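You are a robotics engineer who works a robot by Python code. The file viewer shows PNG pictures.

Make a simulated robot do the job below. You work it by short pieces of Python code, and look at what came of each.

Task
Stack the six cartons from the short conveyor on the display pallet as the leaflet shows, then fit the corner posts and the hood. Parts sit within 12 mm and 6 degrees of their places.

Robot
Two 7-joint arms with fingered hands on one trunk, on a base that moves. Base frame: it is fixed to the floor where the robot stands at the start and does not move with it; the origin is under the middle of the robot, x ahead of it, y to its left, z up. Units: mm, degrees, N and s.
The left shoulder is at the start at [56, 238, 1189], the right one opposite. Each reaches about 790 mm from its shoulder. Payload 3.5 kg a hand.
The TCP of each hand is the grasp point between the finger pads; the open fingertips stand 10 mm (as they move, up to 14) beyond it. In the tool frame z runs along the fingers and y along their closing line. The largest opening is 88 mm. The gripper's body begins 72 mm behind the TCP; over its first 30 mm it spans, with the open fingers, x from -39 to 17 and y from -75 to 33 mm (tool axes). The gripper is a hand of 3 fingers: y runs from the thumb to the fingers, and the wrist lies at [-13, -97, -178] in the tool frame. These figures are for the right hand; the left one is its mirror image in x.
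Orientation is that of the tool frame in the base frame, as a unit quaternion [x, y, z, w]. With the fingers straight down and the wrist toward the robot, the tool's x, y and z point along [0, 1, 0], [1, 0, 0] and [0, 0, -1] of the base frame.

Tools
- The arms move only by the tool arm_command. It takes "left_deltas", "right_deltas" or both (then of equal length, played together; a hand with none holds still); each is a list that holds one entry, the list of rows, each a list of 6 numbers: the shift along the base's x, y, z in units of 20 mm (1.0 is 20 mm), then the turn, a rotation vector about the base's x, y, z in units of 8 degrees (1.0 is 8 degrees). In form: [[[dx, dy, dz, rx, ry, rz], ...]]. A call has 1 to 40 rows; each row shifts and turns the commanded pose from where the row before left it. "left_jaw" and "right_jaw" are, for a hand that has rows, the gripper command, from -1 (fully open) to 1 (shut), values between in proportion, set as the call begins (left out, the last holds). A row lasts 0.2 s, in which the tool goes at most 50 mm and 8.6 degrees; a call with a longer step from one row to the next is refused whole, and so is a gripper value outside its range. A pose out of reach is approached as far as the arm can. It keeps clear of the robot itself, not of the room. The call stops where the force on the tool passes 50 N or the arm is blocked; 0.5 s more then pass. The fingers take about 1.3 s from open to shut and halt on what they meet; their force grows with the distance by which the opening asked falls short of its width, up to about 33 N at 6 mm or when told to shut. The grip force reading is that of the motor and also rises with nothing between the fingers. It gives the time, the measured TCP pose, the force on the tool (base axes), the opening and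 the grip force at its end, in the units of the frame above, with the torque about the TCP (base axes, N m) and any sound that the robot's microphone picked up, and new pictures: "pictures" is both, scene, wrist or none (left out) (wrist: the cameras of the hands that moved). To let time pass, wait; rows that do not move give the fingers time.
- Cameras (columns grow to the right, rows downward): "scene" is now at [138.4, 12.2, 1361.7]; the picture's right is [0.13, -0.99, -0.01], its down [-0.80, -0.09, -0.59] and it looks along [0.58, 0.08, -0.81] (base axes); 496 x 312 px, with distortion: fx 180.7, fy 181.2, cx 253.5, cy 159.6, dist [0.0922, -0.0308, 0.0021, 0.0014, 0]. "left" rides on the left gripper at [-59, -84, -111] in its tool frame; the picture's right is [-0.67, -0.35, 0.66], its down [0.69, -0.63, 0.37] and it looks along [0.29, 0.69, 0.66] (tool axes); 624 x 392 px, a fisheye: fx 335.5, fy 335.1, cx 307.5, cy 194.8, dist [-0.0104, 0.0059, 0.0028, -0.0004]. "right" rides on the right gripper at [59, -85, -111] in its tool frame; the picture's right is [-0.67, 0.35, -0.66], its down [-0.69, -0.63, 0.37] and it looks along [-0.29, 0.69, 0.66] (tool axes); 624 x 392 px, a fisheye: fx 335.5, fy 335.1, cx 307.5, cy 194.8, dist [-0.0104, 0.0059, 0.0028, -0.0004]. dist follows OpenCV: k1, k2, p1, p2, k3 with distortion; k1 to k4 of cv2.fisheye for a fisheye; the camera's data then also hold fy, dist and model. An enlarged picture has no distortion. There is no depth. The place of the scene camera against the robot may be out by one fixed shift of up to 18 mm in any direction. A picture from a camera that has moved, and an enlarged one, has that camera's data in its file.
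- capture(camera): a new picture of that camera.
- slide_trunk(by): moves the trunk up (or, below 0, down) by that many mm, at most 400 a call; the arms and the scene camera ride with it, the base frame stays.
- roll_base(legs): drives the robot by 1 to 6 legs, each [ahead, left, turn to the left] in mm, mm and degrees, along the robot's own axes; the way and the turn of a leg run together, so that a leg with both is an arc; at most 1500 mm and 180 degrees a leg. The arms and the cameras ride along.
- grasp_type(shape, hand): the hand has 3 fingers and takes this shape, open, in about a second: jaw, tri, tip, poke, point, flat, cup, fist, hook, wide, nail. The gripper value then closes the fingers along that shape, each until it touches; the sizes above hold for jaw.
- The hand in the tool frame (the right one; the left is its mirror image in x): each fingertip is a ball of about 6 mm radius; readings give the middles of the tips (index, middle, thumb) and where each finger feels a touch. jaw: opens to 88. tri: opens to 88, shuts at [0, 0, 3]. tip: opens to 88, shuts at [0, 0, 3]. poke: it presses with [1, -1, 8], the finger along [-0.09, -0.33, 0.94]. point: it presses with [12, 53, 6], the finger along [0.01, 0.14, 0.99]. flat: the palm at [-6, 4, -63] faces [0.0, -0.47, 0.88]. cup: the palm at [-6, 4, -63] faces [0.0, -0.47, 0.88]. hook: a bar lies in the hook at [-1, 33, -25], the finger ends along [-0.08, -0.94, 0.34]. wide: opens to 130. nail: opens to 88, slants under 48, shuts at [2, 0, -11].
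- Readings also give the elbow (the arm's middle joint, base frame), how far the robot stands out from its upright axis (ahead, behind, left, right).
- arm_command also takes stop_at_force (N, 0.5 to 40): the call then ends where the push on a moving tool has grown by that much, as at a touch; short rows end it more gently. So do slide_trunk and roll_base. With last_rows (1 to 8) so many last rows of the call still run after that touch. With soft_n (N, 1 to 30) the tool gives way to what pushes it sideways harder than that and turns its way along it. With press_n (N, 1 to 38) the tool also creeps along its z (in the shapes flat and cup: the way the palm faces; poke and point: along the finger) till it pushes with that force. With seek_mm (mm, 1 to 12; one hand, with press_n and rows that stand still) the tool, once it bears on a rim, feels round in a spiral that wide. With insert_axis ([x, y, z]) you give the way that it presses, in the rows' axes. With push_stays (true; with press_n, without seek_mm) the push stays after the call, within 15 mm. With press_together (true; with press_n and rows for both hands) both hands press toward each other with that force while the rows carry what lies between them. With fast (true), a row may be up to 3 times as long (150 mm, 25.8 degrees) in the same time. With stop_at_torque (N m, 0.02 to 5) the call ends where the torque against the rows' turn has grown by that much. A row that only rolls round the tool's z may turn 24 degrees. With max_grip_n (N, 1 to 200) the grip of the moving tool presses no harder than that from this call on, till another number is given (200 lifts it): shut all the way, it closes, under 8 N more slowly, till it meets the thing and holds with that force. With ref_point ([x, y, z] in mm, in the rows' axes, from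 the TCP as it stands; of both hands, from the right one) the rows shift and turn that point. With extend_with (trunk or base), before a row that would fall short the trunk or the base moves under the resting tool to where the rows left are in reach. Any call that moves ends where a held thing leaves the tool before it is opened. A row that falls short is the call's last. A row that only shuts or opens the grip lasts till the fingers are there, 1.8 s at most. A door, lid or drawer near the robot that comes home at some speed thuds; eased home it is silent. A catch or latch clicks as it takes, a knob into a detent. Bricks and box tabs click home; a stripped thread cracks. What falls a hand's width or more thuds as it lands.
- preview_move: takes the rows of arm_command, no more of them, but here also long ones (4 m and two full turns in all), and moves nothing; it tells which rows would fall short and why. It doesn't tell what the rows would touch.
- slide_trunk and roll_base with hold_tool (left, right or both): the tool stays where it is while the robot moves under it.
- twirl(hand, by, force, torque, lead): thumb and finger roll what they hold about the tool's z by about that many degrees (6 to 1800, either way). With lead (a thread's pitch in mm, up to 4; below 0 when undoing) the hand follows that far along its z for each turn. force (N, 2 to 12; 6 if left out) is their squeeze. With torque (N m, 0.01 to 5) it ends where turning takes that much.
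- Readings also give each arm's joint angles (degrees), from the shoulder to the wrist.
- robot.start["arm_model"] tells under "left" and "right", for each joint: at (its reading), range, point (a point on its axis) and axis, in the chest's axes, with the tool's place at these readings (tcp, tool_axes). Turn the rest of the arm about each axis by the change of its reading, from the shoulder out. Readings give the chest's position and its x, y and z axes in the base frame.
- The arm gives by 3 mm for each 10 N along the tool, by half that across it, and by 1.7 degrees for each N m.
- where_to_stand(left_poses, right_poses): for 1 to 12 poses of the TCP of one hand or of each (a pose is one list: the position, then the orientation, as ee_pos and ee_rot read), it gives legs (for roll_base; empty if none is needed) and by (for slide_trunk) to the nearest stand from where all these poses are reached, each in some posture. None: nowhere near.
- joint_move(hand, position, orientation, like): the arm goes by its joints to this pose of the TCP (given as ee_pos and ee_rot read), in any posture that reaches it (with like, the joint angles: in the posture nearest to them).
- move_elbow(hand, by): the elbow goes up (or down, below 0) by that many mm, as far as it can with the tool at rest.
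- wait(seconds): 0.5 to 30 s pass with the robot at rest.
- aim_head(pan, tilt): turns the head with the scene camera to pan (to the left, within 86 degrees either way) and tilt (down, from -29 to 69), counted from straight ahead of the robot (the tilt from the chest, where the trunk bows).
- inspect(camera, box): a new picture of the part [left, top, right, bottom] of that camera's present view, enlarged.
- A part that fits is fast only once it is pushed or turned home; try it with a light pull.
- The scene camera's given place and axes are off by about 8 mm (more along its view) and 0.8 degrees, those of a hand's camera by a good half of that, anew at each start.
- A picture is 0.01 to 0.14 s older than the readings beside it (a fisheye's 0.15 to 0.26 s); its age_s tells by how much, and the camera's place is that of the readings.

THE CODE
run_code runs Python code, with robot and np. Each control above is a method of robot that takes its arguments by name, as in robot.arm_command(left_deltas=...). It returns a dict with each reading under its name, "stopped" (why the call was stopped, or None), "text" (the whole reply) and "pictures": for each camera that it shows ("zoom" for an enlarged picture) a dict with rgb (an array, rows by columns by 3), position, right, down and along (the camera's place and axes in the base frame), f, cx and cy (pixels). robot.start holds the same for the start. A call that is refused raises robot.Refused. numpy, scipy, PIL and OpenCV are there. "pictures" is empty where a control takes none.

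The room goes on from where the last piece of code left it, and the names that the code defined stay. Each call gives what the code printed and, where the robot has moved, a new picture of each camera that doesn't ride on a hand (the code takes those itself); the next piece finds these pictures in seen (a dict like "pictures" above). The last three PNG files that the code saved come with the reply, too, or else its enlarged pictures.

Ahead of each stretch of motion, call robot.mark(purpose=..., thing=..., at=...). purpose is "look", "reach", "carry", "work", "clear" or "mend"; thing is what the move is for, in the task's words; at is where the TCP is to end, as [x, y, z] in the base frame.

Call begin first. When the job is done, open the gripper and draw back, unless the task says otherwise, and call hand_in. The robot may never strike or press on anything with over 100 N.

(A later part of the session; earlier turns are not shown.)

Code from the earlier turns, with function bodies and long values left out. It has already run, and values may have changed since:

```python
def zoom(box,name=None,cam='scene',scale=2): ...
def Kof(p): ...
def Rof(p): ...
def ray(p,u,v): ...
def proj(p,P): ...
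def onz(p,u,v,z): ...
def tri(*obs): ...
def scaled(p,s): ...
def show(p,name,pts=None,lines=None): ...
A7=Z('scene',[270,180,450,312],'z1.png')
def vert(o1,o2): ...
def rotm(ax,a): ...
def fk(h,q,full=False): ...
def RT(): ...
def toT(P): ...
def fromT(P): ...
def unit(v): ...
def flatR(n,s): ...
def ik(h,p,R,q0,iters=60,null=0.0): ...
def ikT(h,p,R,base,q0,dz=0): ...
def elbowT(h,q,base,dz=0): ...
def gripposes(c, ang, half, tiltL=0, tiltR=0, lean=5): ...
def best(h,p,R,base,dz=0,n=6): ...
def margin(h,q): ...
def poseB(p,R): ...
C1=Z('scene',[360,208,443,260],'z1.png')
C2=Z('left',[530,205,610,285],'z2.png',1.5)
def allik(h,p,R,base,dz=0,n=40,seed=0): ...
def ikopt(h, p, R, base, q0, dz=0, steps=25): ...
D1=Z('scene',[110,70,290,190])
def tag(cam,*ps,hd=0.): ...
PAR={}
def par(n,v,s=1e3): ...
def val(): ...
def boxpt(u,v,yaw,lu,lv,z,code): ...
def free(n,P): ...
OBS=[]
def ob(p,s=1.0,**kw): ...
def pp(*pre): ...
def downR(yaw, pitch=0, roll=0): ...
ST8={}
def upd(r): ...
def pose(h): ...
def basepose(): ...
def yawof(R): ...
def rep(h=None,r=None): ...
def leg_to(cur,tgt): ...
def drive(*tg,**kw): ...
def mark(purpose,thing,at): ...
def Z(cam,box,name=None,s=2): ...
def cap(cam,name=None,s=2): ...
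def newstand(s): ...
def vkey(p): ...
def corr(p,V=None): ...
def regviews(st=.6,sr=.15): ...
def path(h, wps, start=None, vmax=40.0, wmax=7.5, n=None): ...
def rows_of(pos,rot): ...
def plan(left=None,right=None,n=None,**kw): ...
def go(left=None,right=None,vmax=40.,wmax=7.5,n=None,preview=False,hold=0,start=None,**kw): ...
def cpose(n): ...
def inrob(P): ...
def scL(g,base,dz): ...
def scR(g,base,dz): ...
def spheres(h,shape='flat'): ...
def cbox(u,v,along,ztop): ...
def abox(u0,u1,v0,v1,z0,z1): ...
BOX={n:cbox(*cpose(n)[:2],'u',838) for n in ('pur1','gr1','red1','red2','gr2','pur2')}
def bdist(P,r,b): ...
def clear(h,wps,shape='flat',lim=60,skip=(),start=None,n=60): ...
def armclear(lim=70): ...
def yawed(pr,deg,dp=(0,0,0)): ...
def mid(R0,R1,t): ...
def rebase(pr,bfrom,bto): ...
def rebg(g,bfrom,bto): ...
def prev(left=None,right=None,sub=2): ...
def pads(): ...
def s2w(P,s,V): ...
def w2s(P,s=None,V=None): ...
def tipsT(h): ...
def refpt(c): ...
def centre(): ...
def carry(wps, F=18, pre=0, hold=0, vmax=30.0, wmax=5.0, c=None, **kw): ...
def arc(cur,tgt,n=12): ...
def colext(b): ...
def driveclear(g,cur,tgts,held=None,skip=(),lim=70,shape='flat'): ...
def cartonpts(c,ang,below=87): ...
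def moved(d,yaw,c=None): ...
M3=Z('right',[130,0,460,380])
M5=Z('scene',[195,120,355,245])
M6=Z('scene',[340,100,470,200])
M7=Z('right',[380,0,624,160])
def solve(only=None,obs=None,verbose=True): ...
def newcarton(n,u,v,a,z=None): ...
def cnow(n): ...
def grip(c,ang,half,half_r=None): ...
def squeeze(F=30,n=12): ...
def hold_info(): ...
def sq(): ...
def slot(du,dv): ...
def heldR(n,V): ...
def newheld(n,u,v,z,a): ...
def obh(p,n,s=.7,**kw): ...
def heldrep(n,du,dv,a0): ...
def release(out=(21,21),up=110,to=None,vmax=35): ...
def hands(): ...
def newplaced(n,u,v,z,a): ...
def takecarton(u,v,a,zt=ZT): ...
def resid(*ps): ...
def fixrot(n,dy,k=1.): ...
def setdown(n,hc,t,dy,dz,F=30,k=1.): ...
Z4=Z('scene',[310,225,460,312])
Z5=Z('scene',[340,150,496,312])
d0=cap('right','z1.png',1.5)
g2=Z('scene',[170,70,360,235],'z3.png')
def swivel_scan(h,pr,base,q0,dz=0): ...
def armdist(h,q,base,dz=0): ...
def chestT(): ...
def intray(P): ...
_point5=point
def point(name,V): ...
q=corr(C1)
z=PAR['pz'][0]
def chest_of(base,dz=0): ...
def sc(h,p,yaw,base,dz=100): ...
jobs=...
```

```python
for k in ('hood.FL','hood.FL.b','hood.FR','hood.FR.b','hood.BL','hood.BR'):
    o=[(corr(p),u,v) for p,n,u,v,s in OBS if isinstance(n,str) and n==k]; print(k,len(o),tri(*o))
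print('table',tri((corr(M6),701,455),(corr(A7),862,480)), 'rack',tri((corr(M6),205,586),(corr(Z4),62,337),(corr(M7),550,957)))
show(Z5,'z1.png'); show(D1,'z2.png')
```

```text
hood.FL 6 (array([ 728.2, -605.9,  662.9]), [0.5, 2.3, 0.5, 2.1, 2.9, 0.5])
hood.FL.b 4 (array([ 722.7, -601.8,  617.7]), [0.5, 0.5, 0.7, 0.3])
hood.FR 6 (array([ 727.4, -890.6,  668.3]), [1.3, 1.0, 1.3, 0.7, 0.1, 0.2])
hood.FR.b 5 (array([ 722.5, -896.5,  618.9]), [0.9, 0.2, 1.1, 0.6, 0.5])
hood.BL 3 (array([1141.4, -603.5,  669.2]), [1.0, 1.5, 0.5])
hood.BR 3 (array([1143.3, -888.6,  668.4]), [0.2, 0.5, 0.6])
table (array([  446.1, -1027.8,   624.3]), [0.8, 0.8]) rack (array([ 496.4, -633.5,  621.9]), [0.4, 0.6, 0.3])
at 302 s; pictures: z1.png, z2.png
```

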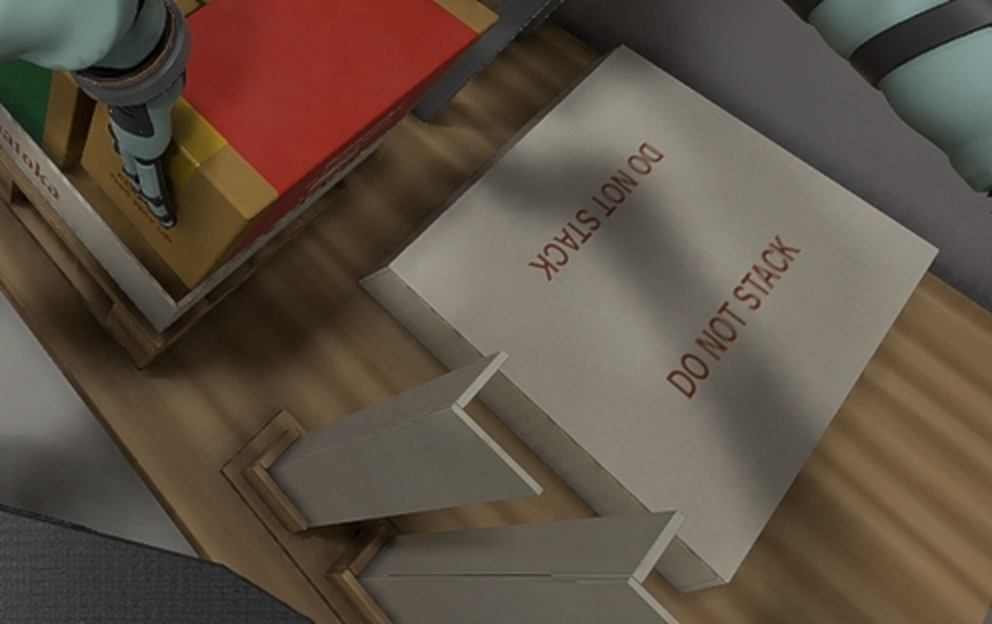

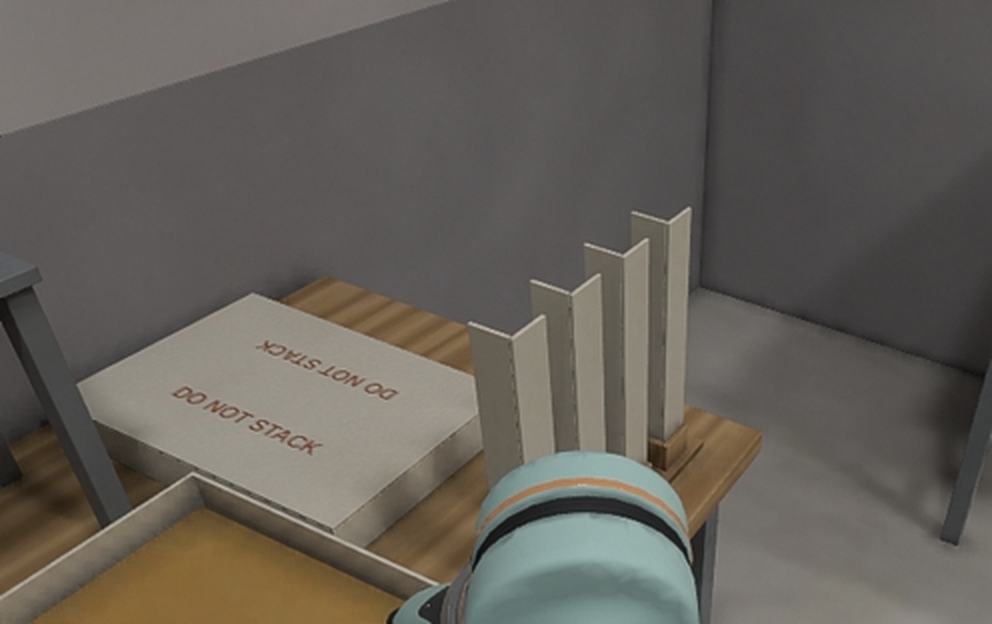

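```python
par('flare',5,5)
_point6=point
def point(name,V):
    if isinstance(name,str) and name.startswith('hood.') and name.endswith('.b'): return boxpt(V['hoodu'],V['hoodv'],V['hooda'],V['hoodL']+2*V['flare'],V['hoodW']+2*V['flare'],V['ztab'],name[5:7])
    return _point6(name,V)
OBS[:]=[o for o in OBS if not (isinstance(o[1],str) and o[1]=='hood.FL' and (o[0] is M3 or o[0] is M7))]
ob(Z5,.8,hood_BL=(622,45),hood_BR=(939,250),hood_FR=(729,581),hood_FL=(387,266),hood_FL_b=(359,283),hood_FR_b=(683,591))
regviews(); solve(verbose=False); pp('hood','ztab','flare'); resid(Z4,Z5,M6,M7)
res=[]
for u0 in (130,200):
  for v0 in range(-100,401,100):
    for hd in (0,15,30,45):
        base=(u0,v0,hd); s=[sc('right',p,y,base) for p,y in jobs['BL'][1:]]; res.append((min(x[0] for x in s),base,s[0][1],s[1][1]))
for x in sorted(res,key=lambda x:-x[0])[:6]: print(x)
for base in ((100,-380,0),(130,-300,10),(150,-250,20)): print(base,[sc('right',p,0,base) for p in ([516,-677,930],[516,-677,1110])])
```

```text
hoodu=935.7±1.4, hoodv=-748.2±1.4, hooda=0.2±0.1, hoodL=417.7±1.2, hoodW=286.3±0.8, hoodz=666.4±1.3, ztab=618.4±1.5, flare=4.6±0.3

(38, (130, 400, 30), array([  12.,   62.,   22.,   64.,   56., -125.,  125.]), array([  19.,   99.,  -32.,   67.,  100., -104.,  134.]))
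(34, (200, 400, 0), array([  49.,   34.,    4.,   56.,   31., -123.,  116.]), array([  69.,   63.,  -61.,   60.,   91., -118.,  138.]))
(32, (130, 400, 15), array([  44.,   46.,   14.,   47.,   28., -116.,  112.]), array([  59.,   73.,  -52.,   51.,   87., -114.,  131.]))
(32, (130, 400, 45), array([ -10.,   54.,   58.,   71.,   46., -127.,  115.]), array([ -27.,   69.,   53.,   72.,   76., -132.,  130.]))
(28, (200, 400, 30), array([ -18.,   76.,   20.,   85.,   84., -122.,  144.]), array([ 33., 118., -66.,  89., 107., -86., 139.]))
(27, (200, 400, 15), array([  34.,   81.,  -39.,   76.,   88., -112.,  144.]), array([  45.,   89.,  -47.,   78.,   99., -117.,  145.]))
(100, -380, 0) [(26, array([ 10.,  55., -26., 118.,  49., -78.,  67.])), (14, array([  24.,   65.,  -11.,  130.,   86., -108.,   81.]))]
(130, -300, 10) [(22, array([-25.,  59.,   5., 122.,  53., -63.,  52.])), (11, array([-34.,  77.,  38., 133.,  87., -81.,  62.]))]
(150, -250, 20) [(22, array([-30.,  19.,  43., 122.,  69., -85.,  14.])), (10, array([ -37.,   45.,   61.,  134.,  100., -104.,   46.]))]
at 302 s; pictures: none, as the robot has not moved
```

```python
BOX.pop('posts')
for i in range(4): BOX[f'post{i}']=abox(PAR[f'post{i}u'][0],PAR[f'post{i}u'][0]+45,PAR[f'post{i}v'][0]-45,PAR[f'post{i}v'][0],620,940)
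BOX['rack']=abox(495,578,-965,-633,618,672); BOX['hood']=abox(722,1150,-897,-600,618,667)
P_=(70,-660,0); driveclear(hands(),basepose(),[P_])
mark('reach','corner post',[515,-677,930])
r=drive(P_); STAND=18; newstand(18)
r=upd(robot.grasp_type(shape='jaw',hand='left')); r=upd(robot.grasp_type(shape='jaw',hand='right')); rep()
r=upd(robot.aim_head(pan=0,tilt=50))
pl,Rl=pose('left'); pr,Rr=pose('right')
Lw=[((pl+[515,-677,985])/2+[0,0,15],mid(downR(-90),yawed((pl,Rl),90)[1],.5)),([515,-677,985],downR(0))]
Rw=[([520,-1010,1130],downR(-45))]
clear('left',Lw,'jaw'); clear('right',Rw,'jaw'); go(left=Lw,right=Rw,preview=True)
```

```text
left {'D': 38, 'F': 35}
right {'E': 24, 'F': 27}
column reaches u 400
base [  76.4 -652.7   -0.1] None
t=306.9 left p=[ 395.2 -813.4 1129.9] yaw=178.0 z=[ 0.62 -0.67 -0.41] F=[ 0.4 -0.1 -0.2] T=[ 0.04  0.04 -0.01] open=86.1 grip=0.1 q=[  69.   12.  -59.  117.   87. -103.  -74.] elbow=[ 394. -442. 1191.]
t=306.9 right p=[ 526.  -937.8 1131.5] yaw=-6.3 z=[-0.63  0.65 -0.42] F=[ 1.2 -0.2  0. ] T=[-0.02  0.02  0.  ] open=81.8 grip=0.0 q=[  56.   64.  -41.   77.  152. -122.   99.] elbow=[  301. -1124.  1255.]
left clearance {'post0': 36, 'post1': 56}
right clearance {}
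31 rows: every row is in reach
left fingertips at the last pose, as now bent (base frame): [[763.0, -449.0, 983.0], [759.0, -436.0, 982.0], [668.0, -478.0, 984.0]]
right fingertips at the last pose, as now bent (base frame): [[882.0, -789.0, 1128.0], [877.0, -802.0, 1127.0], [789.0, -751.0, 1129.0]]
at 308 s; pictures: scene
```

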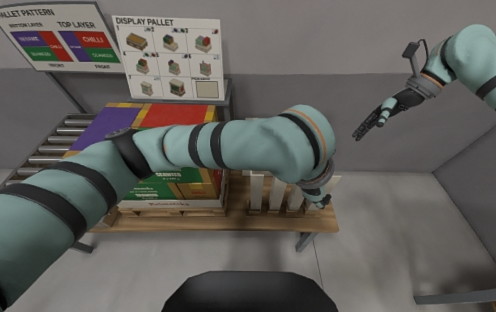

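```python
r=go(left=Lw,right=Rw,left_jaw=0.32,right_jaw=0.32,wmax=8.2); armclear(); print(ST8['left_fingertips'],ST8['right_fingertips'])
m0=cap('left','z1.png',1.5); m1=cap('right','z2.png',1.5); m2=Z('scene',[200,130,360,240],'z3.png')
```

```text
t=314.8 left p=[ 514.4 -676.   986.1] yaw=-0.2 z=[-0.  0. -1.] F=[ 0.4 -1.1 -0.3] T=[-0.02  0.02  0.01] open=31.7 grip=0.2 q=[  52.   18.  -60.  102.   57. -118.  115.] elbow=[ 353. -389. 1116.]
  > left joints allow a turn about the tool's z of: [310.0, -40.0]
  > right joints allow a turn about the tool's z of: [20.0, -150.0]
t=314.8 right p=[  517.5 -1011.   1127.8] yaw=-44.9 z=[-0.    0.01 -1.  ] F=[ 0.2 -0.5  0.9] T=[-0.01  0.03 -0.01] open=30.0 grip=0.0 q=[  54.   80.  -47.  122.   96. -119.  136.] elbow=[  246. -1163.  1294.]
  > left joints allow a turn about the tool's z of: [310.0, -40.0]
  > right joints allow a turn about the tool's z of: [20.0, -150.0]
left arm {}
right arm {}
[[-5.6, 21.4, 3.7], [9.6, 19.9, 3.6], [-0.4, -21.5, 2.6]] [[5.2, 21.3, 3.6], [-9.4, 20.8, 3.1], [-0.4, -22.1, 3.3]]
at 315 s; pictures: scene, z1.png, z2.png, z3.png
```

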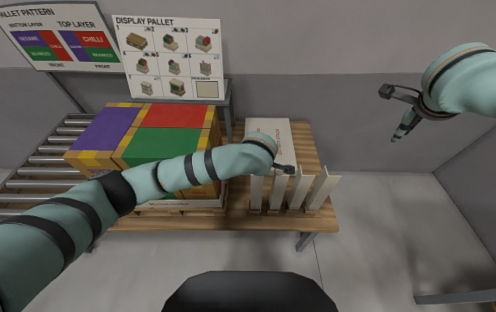

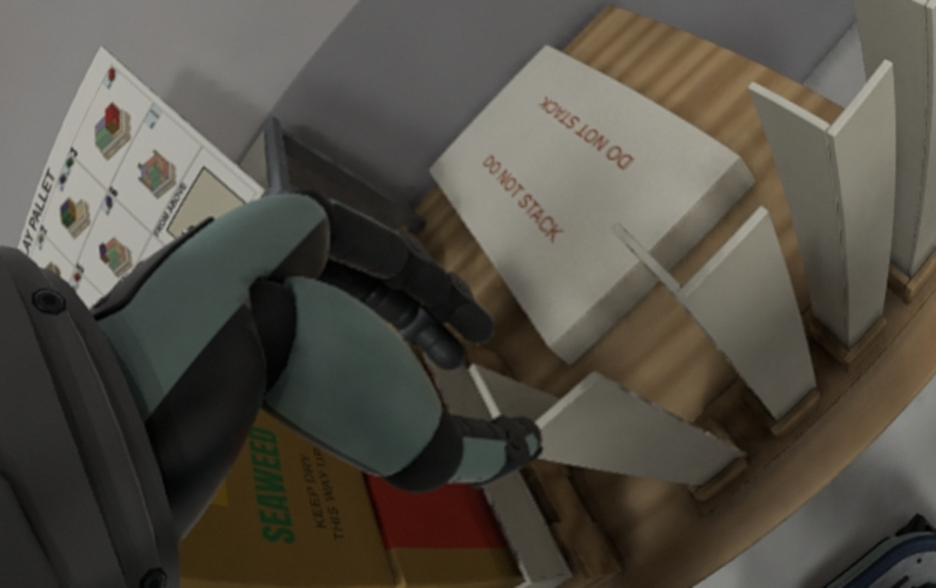

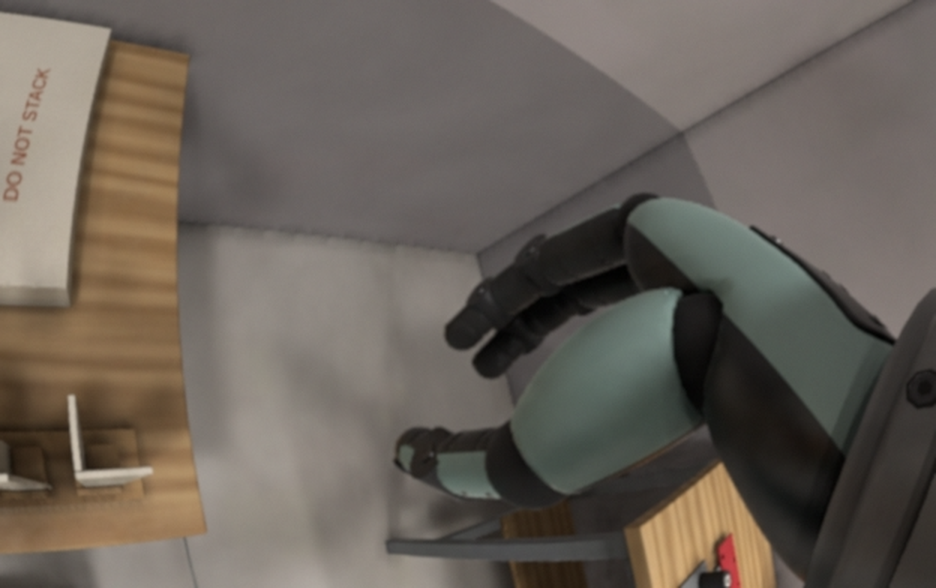

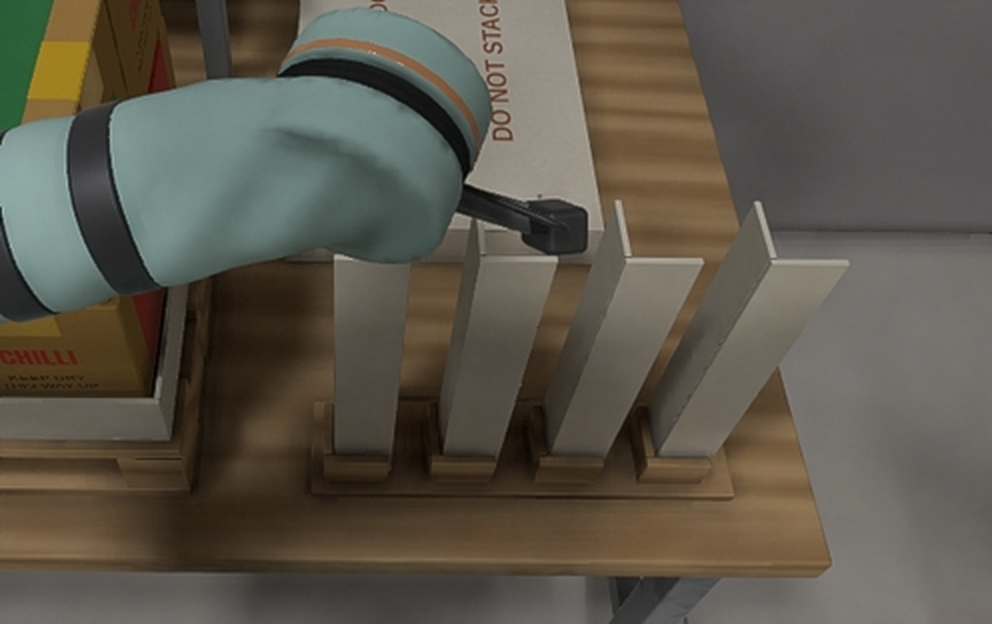

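```python
ob(m0,.6,post0_UE=(468,367),post0_VE=(600,373),post1_UE=(612,228),post1_OC=(682,300),post1_VE=(766,210),post2_UE=(750,87),post2_OC=(833,136),post2_VE=(892,62),hood_BL=(429,171),hood_BR=(548,45),hood_FR=(735,152),hood_FL_b=(570,365))
ob(m1,.7,post3_UE=(68,395),post3_OC=(76,487),post3_VE=(152,474),hood_BR=(110,28))
ob(m2,.7,post1_OC=(482,263),post1_VE=(558,264),post2_UE=(615,200),post2_OC=(627,264),post2_VE=(703,265),post3_UE=(754,201),post3_OC=(773,265),post3_VE=(850,266),tray_FR=(167,405))
regviews(); solve(verbose=False); pp('s18','post','pz'); resid(m0,m1,m2)
u,v,a=cnow('post0'); pz=PAR['pz'][0]; tgt=np.array([u+2,v-26.5,pz-13+3.3]); print(tgt)
r=go(left=[(tgt+[0,0,22],downR(a)),(tgt,downR(a))],vmax=16)
assert not r['stopped'] and np.linalg.norm(ST8['left_ft_force'])<3
r=upd(robot.arm_command(left_deltas=[[[0.]*6]*3],left_jaw=1)); rep('left',r); print(ST8['left_fingertips'])
m3=cap('left','z1.png',1.5)
```

```text
pz=942.5±0.7, post0u=512.8±0.8, post0v=-650.9±0.9, post0a=-0.0±0.4, post1u=513.0±0.9, post1v=-734.8±1.0, post1a=0.1±0.5, post2u=513.3±1.0, post2v=-818.7±1.1, post2a=-0.1±0.5, post3u=513.3±1.1, post3v=-902.1±1.2, post3a=0.1±0.6, s18u=0.1±1.0, s18v=1.9±1.2, s18a=0.1±0.1
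left post0.VE [-1.  4.]; left hood.FR [4. 4.]; right post3.OC [-0. -9.]; scene tray.FR [-8. -1.]; 
[ 514.75 -679.99  932.79]
t=316.3 left p=[ 515.4 -680.9  933.6] yaw=-0.3 z=[-0.   -0.01 -1.  ] F=[-0.3 -0.6 -0.6] T=[0.05 0.02 0.01] open=31.7 grip=0.0 q=[  50.   17.  -65.   96.   48. -107.  112.] elbow=[ 341. -394. 1102.]
  > left joints allow a turn about the tool's z of: [170.0, -50.0]
t=318.7 left p=[ 515.4 -681.   933.6] yaw=-0.3 z=[-0. -0. -1.] F=[ 0.4 -0.   0.6] T=[-0.01 -0.06 -0.01] open=0.0 grip=32.9 q=[  50.   17.  -65.   96.   48. -107.  112.] elbow=[ 341. -394. 1102.]
  > left_touch: [[-4.8, 0.4, 3.1], [9.2, 1.3, 2.3], [-0.4, -3.7, 1.1]]
  > left joints allow a turn about the tool's z of: [170.0, -50.0]
[[-4.8, 3.3, 2.6], [10.6, 4.8, 1.5], [0.0, -7.0, 1.1]]
at 319 s; pictures: scene, z1.png
```

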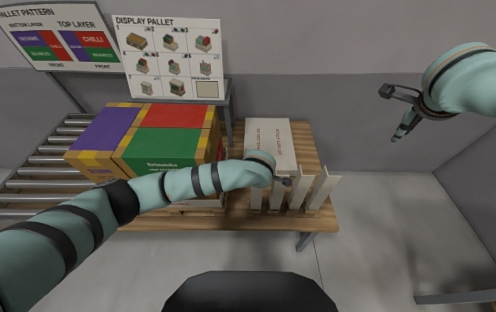

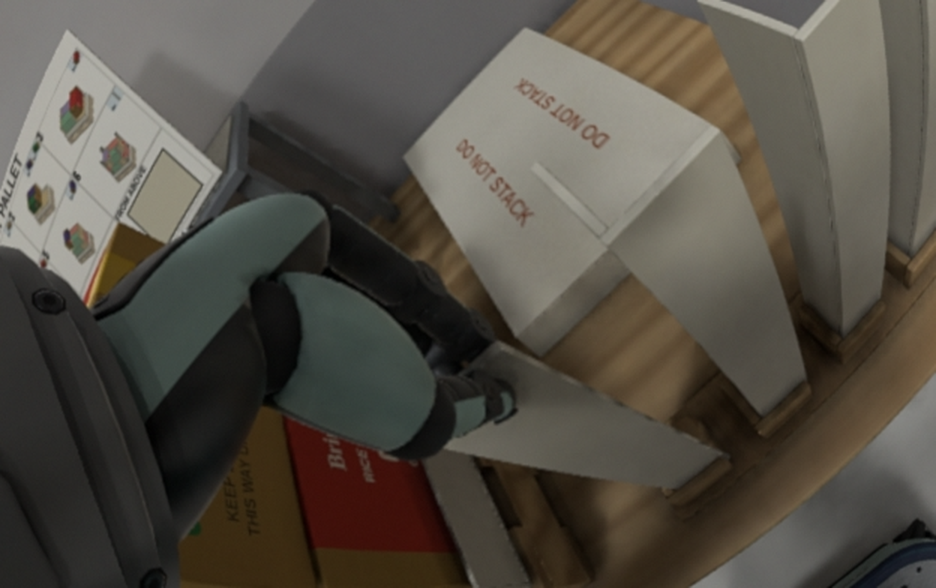

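```python
import inspect as _i
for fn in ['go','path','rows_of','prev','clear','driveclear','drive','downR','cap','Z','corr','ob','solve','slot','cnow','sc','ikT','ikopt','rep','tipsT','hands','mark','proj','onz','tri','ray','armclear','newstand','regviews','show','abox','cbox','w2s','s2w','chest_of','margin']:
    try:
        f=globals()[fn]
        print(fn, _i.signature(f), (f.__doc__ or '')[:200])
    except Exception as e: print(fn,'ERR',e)
print(hands()); print(basepose()); print(BOX.keys() if hasattr(BOX,'keys') else BOX)
```

```text
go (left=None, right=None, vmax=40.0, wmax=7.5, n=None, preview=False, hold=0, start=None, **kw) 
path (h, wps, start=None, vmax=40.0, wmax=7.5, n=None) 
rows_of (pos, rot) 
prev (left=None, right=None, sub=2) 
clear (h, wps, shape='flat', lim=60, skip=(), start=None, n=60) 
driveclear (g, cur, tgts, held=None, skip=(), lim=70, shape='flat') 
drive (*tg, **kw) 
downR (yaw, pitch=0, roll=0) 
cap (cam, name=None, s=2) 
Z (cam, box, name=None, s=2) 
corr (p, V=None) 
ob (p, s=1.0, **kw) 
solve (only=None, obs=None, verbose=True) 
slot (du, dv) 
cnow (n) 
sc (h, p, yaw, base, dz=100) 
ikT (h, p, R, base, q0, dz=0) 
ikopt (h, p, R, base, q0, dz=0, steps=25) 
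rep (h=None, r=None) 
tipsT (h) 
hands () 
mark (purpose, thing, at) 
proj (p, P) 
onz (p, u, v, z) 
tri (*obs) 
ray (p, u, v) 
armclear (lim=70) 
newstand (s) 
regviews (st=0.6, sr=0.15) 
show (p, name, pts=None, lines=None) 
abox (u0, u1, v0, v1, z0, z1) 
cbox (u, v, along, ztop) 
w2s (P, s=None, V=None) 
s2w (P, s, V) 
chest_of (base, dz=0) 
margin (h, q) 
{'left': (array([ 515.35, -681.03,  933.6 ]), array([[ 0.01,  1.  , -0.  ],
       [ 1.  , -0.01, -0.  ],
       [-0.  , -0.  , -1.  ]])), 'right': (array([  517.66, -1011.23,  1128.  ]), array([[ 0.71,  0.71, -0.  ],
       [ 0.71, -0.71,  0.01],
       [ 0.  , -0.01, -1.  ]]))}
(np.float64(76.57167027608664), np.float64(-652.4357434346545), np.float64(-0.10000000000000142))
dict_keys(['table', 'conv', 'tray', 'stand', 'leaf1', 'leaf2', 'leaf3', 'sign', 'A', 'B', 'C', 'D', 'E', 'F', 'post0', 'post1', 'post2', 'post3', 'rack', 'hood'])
at 319 s; pictures: none, as the robot has not moved
```

```python
import dis, types
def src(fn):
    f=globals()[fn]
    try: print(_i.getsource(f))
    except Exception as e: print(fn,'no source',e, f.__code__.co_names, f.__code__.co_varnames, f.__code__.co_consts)
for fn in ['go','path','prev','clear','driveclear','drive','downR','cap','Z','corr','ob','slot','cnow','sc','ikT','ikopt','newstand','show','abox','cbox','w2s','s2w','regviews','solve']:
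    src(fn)
for k,v in BOX.items(): print(k,v)
```

```text
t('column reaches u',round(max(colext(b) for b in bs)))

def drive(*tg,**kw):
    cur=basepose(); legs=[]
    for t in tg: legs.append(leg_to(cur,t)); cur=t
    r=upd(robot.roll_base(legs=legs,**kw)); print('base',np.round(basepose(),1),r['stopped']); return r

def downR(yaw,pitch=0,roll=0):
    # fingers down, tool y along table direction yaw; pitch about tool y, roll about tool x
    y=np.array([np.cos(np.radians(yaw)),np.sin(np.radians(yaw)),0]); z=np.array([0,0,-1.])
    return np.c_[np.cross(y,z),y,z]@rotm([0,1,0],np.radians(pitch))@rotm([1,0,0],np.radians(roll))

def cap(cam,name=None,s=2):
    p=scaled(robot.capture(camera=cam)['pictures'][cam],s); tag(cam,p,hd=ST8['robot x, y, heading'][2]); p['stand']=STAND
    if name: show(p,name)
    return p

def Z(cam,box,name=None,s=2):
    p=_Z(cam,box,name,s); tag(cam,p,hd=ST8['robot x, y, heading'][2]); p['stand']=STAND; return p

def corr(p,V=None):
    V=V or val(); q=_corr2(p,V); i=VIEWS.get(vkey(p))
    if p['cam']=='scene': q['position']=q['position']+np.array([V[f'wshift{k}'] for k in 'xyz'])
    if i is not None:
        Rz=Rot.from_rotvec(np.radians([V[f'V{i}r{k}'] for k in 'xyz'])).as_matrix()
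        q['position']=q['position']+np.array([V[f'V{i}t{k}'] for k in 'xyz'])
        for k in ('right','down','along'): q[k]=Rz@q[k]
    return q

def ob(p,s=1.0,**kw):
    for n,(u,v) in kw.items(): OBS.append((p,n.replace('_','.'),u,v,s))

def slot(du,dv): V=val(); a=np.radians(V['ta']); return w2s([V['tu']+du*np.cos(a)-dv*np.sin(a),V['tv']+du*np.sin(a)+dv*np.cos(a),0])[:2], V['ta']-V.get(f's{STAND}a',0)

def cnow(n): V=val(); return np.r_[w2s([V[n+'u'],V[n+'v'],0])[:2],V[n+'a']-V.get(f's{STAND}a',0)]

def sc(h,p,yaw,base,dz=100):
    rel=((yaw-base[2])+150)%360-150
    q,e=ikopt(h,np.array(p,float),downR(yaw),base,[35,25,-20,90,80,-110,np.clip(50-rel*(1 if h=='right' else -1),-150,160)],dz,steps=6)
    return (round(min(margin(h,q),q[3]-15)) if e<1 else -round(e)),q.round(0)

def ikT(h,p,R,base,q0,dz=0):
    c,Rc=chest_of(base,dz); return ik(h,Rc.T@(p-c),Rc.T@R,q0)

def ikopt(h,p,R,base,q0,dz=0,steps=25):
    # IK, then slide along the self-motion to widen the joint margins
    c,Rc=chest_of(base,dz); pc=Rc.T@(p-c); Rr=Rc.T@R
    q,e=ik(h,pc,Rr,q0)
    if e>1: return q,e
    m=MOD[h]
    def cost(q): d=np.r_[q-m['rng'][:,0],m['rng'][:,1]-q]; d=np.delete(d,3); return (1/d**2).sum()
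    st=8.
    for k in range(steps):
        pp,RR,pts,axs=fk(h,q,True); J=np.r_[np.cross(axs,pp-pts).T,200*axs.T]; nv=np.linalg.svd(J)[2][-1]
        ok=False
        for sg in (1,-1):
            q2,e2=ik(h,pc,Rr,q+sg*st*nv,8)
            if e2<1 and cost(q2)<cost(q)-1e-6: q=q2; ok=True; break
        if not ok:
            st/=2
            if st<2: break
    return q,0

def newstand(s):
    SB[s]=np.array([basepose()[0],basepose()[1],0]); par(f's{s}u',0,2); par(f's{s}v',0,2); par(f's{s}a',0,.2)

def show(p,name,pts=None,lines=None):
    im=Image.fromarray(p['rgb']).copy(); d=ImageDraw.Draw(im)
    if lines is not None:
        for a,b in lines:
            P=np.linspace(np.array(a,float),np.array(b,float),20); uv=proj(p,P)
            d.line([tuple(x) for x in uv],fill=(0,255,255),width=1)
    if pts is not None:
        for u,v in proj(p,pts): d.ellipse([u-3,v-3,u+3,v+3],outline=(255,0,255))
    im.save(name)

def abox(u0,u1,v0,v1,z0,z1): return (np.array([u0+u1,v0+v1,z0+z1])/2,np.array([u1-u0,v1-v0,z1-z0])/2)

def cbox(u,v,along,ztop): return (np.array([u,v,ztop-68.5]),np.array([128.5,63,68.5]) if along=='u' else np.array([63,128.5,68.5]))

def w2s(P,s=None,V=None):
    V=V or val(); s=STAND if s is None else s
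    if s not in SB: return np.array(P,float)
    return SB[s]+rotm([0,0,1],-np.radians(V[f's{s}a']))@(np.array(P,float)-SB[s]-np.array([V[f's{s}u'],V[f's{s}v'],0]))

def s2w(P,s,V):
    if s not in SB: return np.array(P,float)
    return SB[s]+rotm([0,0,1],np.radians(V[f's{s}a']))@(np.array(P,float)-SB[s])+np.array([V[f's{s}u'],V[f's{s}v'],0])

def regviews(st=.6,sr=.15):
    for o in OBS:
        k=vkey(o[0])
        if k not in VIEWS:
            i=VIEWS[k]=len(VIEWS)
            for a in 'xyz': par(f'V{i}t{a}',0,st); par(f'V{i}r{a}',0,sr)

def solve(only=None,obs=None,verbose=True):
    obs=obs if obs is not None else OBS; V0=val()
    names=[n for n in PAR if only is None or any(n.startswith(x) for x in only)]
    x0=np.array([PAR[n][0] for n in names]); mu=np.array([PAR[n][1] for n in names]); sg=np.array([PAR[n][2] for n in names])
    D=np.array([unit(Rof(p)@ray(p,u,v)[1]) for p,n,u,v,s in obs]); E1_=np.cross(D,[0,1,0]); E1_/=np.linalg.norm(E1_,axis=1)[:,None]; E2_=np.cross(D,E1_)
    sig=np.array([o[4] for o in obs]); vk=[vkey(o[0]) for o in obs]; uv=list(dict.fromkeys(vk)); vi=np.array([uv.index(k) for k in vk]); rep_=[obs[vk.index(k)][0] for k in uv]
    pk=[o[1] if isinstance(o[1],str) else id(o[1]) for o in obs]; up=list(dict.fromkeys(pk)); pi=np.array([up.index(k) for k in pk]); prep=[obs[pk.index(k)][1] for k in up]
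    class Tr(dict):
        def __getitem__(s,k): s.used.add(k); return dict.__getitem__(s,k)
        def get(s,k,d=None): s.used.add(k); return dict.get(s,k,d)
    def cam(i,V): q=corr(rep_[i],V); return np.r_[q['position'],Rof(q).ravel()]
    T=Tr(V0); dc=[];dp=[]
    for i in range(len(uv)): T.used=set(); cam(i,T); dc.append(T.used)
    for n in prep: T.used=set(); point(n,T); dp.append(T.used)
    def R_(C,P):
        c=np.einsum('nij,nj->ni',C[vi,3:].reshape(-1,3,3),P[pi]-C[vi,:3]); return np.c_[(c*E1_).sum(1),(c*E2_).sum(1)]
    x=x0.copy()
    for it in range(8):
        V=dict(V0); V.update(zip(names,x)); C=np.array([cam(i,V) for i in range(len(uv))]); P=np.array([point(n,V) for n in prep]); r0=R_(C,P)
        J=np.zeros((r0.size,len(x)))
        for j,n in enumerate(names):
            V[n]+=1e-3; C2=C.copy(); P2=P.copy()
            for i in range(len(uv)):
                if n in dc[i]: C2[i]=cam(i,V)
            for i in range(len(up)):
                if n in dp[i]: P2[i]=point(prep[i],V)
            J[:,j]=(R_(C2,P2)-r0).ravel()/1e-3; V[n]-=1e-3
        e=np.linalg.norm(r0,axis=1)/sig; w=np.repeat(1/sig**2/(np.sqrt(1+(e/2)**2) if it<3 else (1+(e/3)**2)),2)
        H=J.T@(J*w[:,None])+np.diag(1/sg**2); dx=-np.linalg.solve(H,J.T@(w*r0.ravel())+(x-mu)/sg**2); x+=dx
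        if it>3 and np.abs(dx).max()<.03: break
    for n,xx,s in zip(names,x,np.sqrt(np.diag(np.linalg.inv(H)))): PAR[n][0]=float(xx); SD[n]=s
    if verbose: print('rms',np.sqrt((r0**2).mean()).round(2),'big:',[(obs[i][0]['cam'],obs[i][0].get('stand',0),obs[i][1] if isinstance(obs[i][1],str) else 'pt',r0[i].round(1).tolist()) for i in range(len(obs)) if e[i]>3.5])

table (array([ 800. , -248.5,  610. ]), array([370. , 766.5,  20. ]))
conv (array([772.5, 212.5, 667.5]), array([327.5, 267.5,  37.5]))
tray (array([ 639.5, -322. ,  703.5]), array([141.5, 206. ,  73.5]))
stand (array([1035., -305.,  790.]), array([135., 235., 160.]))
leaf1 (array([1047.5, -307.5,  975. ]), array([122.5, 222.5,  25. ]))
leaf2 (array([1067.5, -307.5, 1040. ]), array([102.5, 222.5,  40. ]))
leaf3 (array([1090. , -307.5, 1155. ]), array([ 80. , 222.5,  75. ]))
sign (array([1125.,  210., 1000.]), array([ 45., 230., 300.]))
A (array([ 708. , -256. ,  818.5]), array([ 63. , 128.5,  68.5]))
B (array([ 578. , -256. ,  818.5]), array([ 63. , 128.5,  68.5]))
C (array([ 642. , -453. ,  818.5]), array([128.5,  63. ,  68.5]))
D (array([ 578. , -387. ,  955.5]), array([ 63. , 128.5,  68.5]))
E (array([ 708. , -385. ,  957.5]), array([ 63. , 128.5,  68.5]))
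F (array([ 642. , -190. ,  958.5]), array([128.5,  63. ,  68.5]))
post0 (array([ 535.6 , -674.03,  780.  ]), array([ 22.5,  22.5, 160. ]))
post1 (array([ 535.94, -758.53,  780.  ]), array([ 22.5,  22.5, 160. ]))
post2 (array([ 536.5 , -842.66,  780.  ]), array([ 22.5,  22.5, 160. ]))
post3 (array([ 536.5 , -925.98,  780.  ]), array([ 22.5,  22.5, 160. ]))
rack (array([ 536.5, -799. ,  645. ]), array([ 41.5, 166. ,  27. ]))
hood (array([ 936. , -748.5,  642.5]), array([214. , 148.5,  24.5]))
at 319 s; pictures: none, as the robot has not moved
```

```python
ps=cap('scene','s.png'); pl=cap('left','l.png'); rep()
print(tipsT('left').round(1))
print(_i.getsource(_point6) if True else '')
```

```text
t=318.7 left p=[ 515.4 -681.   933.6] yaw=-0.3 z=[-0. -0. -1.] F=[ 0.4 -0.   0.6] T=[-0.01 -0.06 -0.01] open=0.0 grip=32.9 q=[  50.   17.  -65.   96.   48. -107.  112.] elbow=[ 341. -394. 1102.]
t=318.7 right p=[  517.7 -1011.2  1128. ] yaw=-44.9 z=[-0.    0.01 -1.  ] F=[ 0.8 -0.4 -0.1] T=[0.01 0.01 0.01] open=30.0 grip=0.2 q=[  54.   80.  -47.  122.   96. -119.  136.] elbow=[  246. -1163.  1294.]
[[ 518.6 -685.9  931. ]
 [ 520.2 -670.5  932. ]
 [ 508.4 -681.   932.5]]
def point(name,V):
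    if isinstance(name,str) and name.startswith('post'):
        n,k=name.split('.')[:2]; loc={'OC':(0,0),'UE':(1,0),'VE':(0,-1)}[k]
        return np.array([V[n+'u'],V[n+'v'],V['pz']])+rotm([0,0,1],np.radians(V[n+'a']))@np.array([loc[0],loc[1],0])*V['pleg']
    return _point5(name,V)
at 319 s; pictures: s.png, l.png
```

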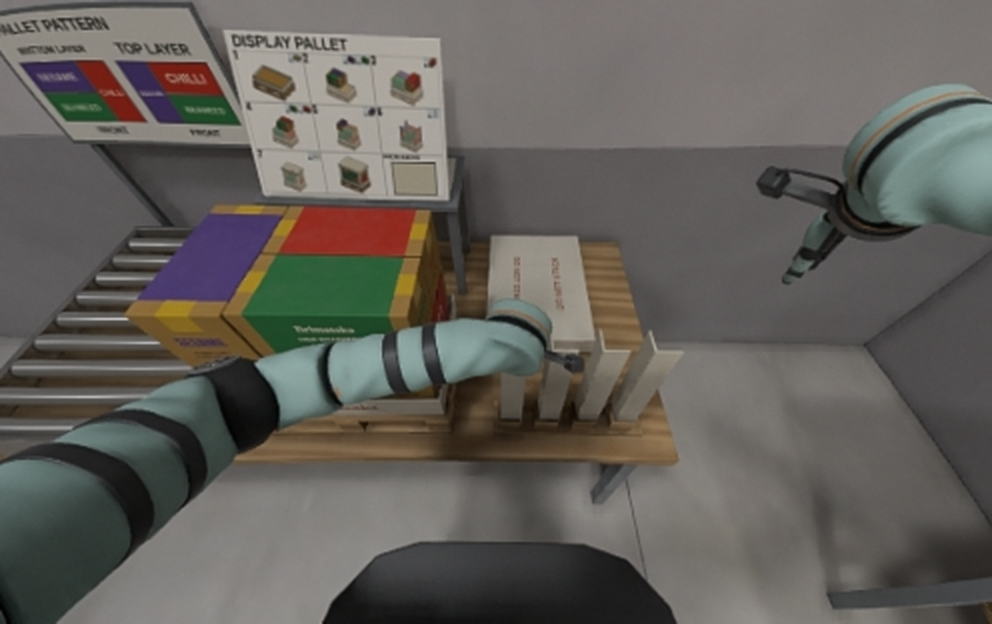

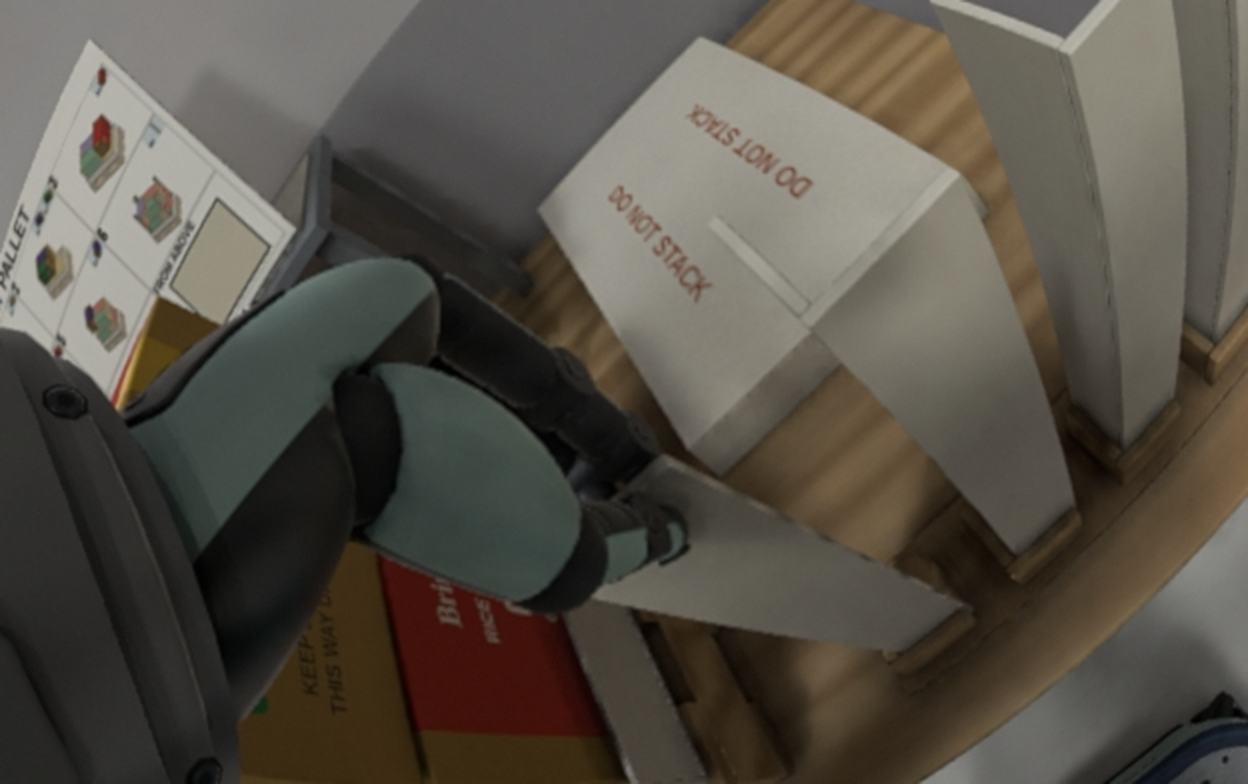

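```python
print(cnow('post0'))
need=[('left',(750,-122,1105),-90),('left',(750,-122,1037),-90),
('right',(540,-737,933),-90),('right',(540,-737,1105),-90),('right',(750,-521,1105),90),('right',(750,-521,1037),90),
('right',(515,-845,933),0),('right',(508,-147,1105),0),('right',(508,-147,1037),0),
('right',(515,-929,933),0),('right',(533,-521,1105),90),('right',(533,-521,1037),90)]
for base in [(190,-290,0),(190,-250,0),(190,-200,0),(150,-250,0),(150,-200,0),(120,-250,0),(120,-300,0),(80,-300,0),(130,-250,15),(100,-300,20)]:
    print(base,[sc(h,p,y,base)[0] for h,p,y in need])
```

```text
[ 512.75 -653.49   -0.14]
(190, -290, 0) [40, 42, 14, -6, 36, 39, 46, 13, 6, 59, 23, 25]
(190, -250, 0) [43, 43, 22, 5, 34, 34, 53, 11, 7, 50, 25, 28]
(190, -200, 0) [44, 41, 33, 17, 29, 25, 60, 11, 9, 27, 20, 30]
(150, -250, 0) [22, 16, 25, 7, 2, -4, 59, 19, 12, 42, 25, 35]
(150, -200, 0) [20, 13, 36, 16, -12, -16, 54, 17, 13, 13, 20, 30]
(120, -250, 0) [-12, -17, 29, 8, -25, -29, 63, 3, 28, 35, 26, 34]
(120, -300, 0) [-14, -18, 17, 6, -17, -22, 55, 22, 21, 53, 31, 39]
(80, -300, 0) [-45, -49, 25, 10, -49, -52, 62, 25, 23, 44, 31, 39]
(130, -250, 15) [-52, -57, 25, 15, 34, 31, 52, 12, 11, 45, 24, 31]
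(100, -300, 20) [-93, -97, 21, 10, 34, 30, 48, 14, 14, 55, 28, 30]
at 319 s; pictures: none, as the robot has not moved
```

```python
pl_ref=pl
p0,R0=pose('left')
mark('carry','corner post',(750,-122,1037))
r=go(left=[(p0+[0,0,95],R0)],vmax=20)
pl1=cap('left','l.png')
from PIL import Image
Image.fromarray((pl1['rgb']//2+pl_ref['rgb']//2)).save('blend.png')
```

```text
t=320.5 left p=[ 514.4 -681.6 1027.7] yaw=-0.3 z=[-0.01 -0.01 -1.  ] F=[ 0.7 -0.4 -0.5] T=[-0.    0.02 -0.04] open=0.0 grip=32.9 q=[  54.   16.  -55.  105.   64. -127.  117.] elbow=[ 360. -395. 1126.]
  > left_touch: [[-6.0, 0.8, 3.3], [9.9, 1.4, 3.3], [0.8, -2.6, 2.4]]
  > left joints allow a turn about the tool's z of: [320.0, -20.0]
at 320 s; pictures: scene, l.png, blend.png
```

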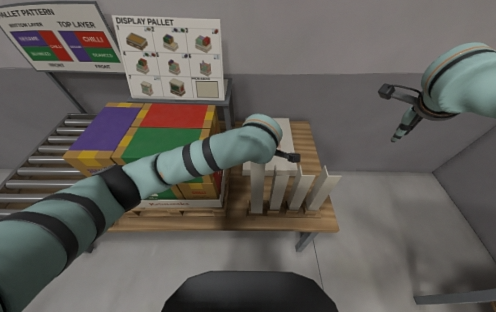

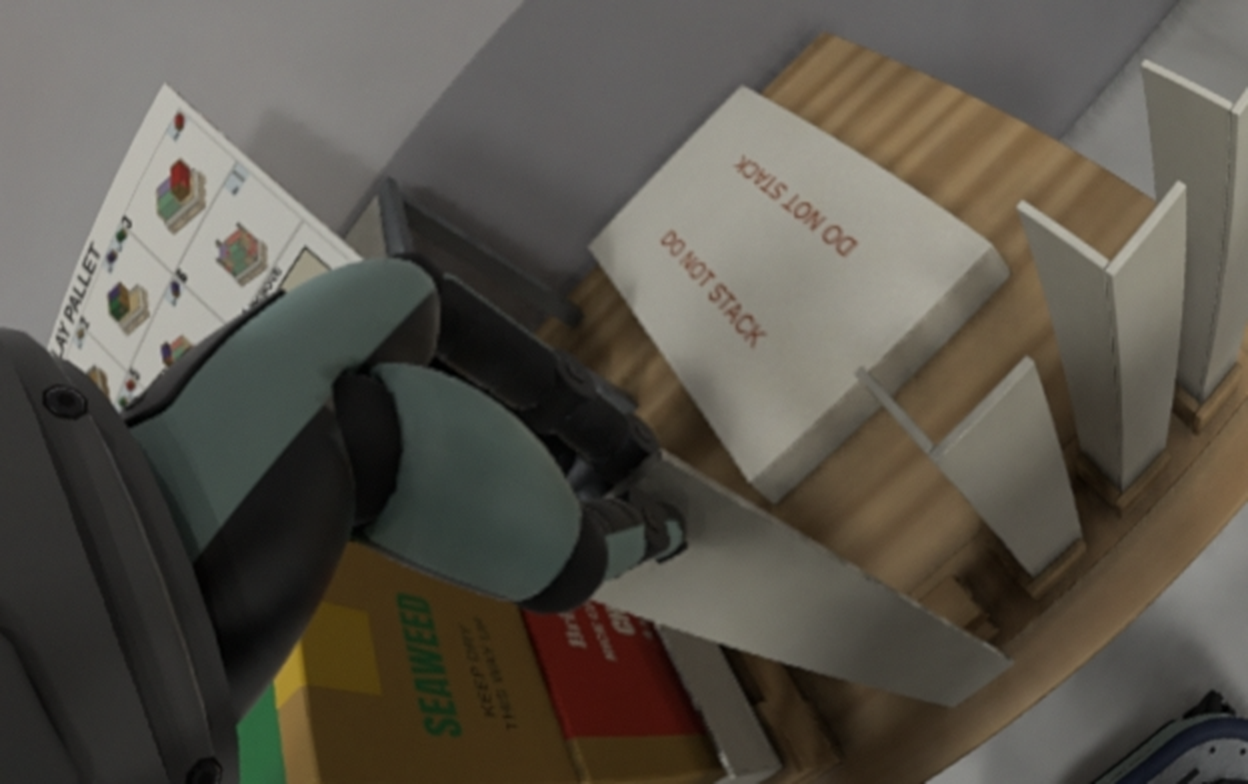

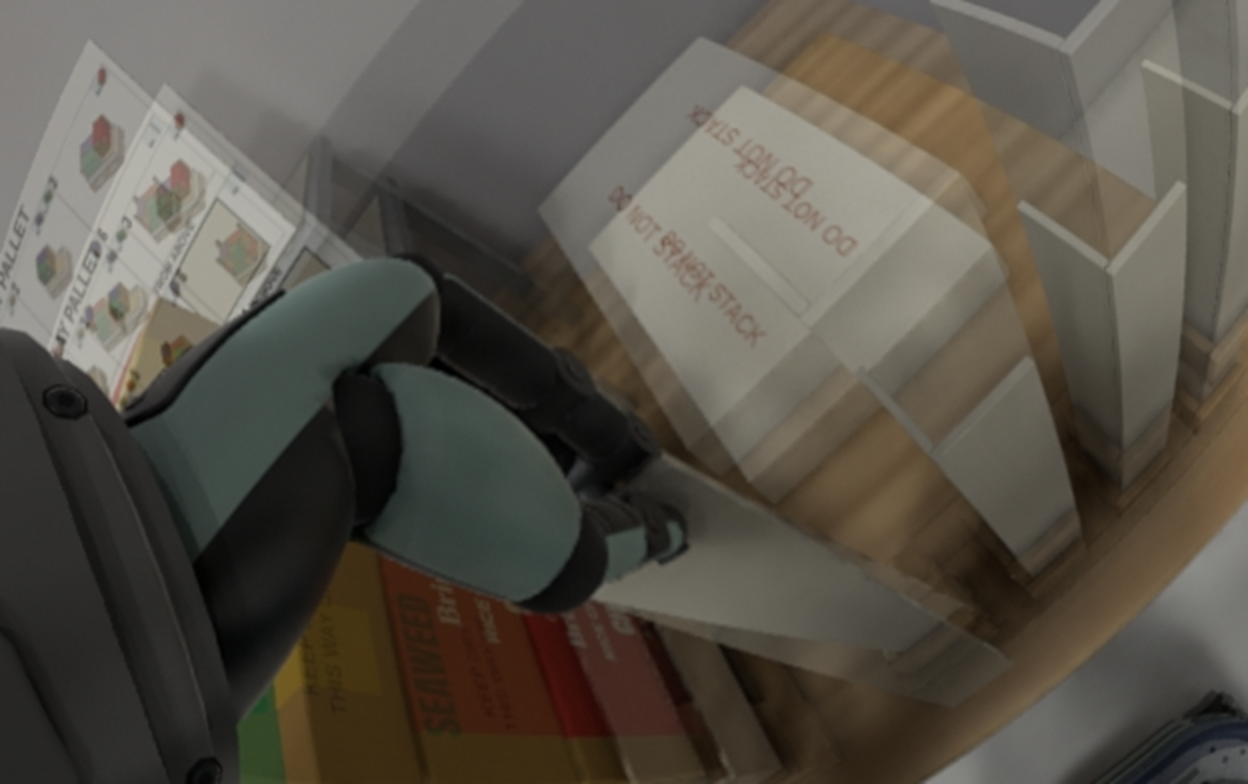

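```python
zb=Z('left',[440,290,530,370],'zb.png',s=1); zt=Z('left',[280,205,380,315],'zt.png',s=1)
zs=Z('scene',[225,130,305,225],'zs.png',s=1)
print(zb['rgb'].shape,zt['rgb'].shape,zs['rgb'].shape)
```

```text
(624, 624, 3) (624, 624, 3) (312, 496, 3)
at 320 s; pictures: zb.png, zt.png, zs.png
```

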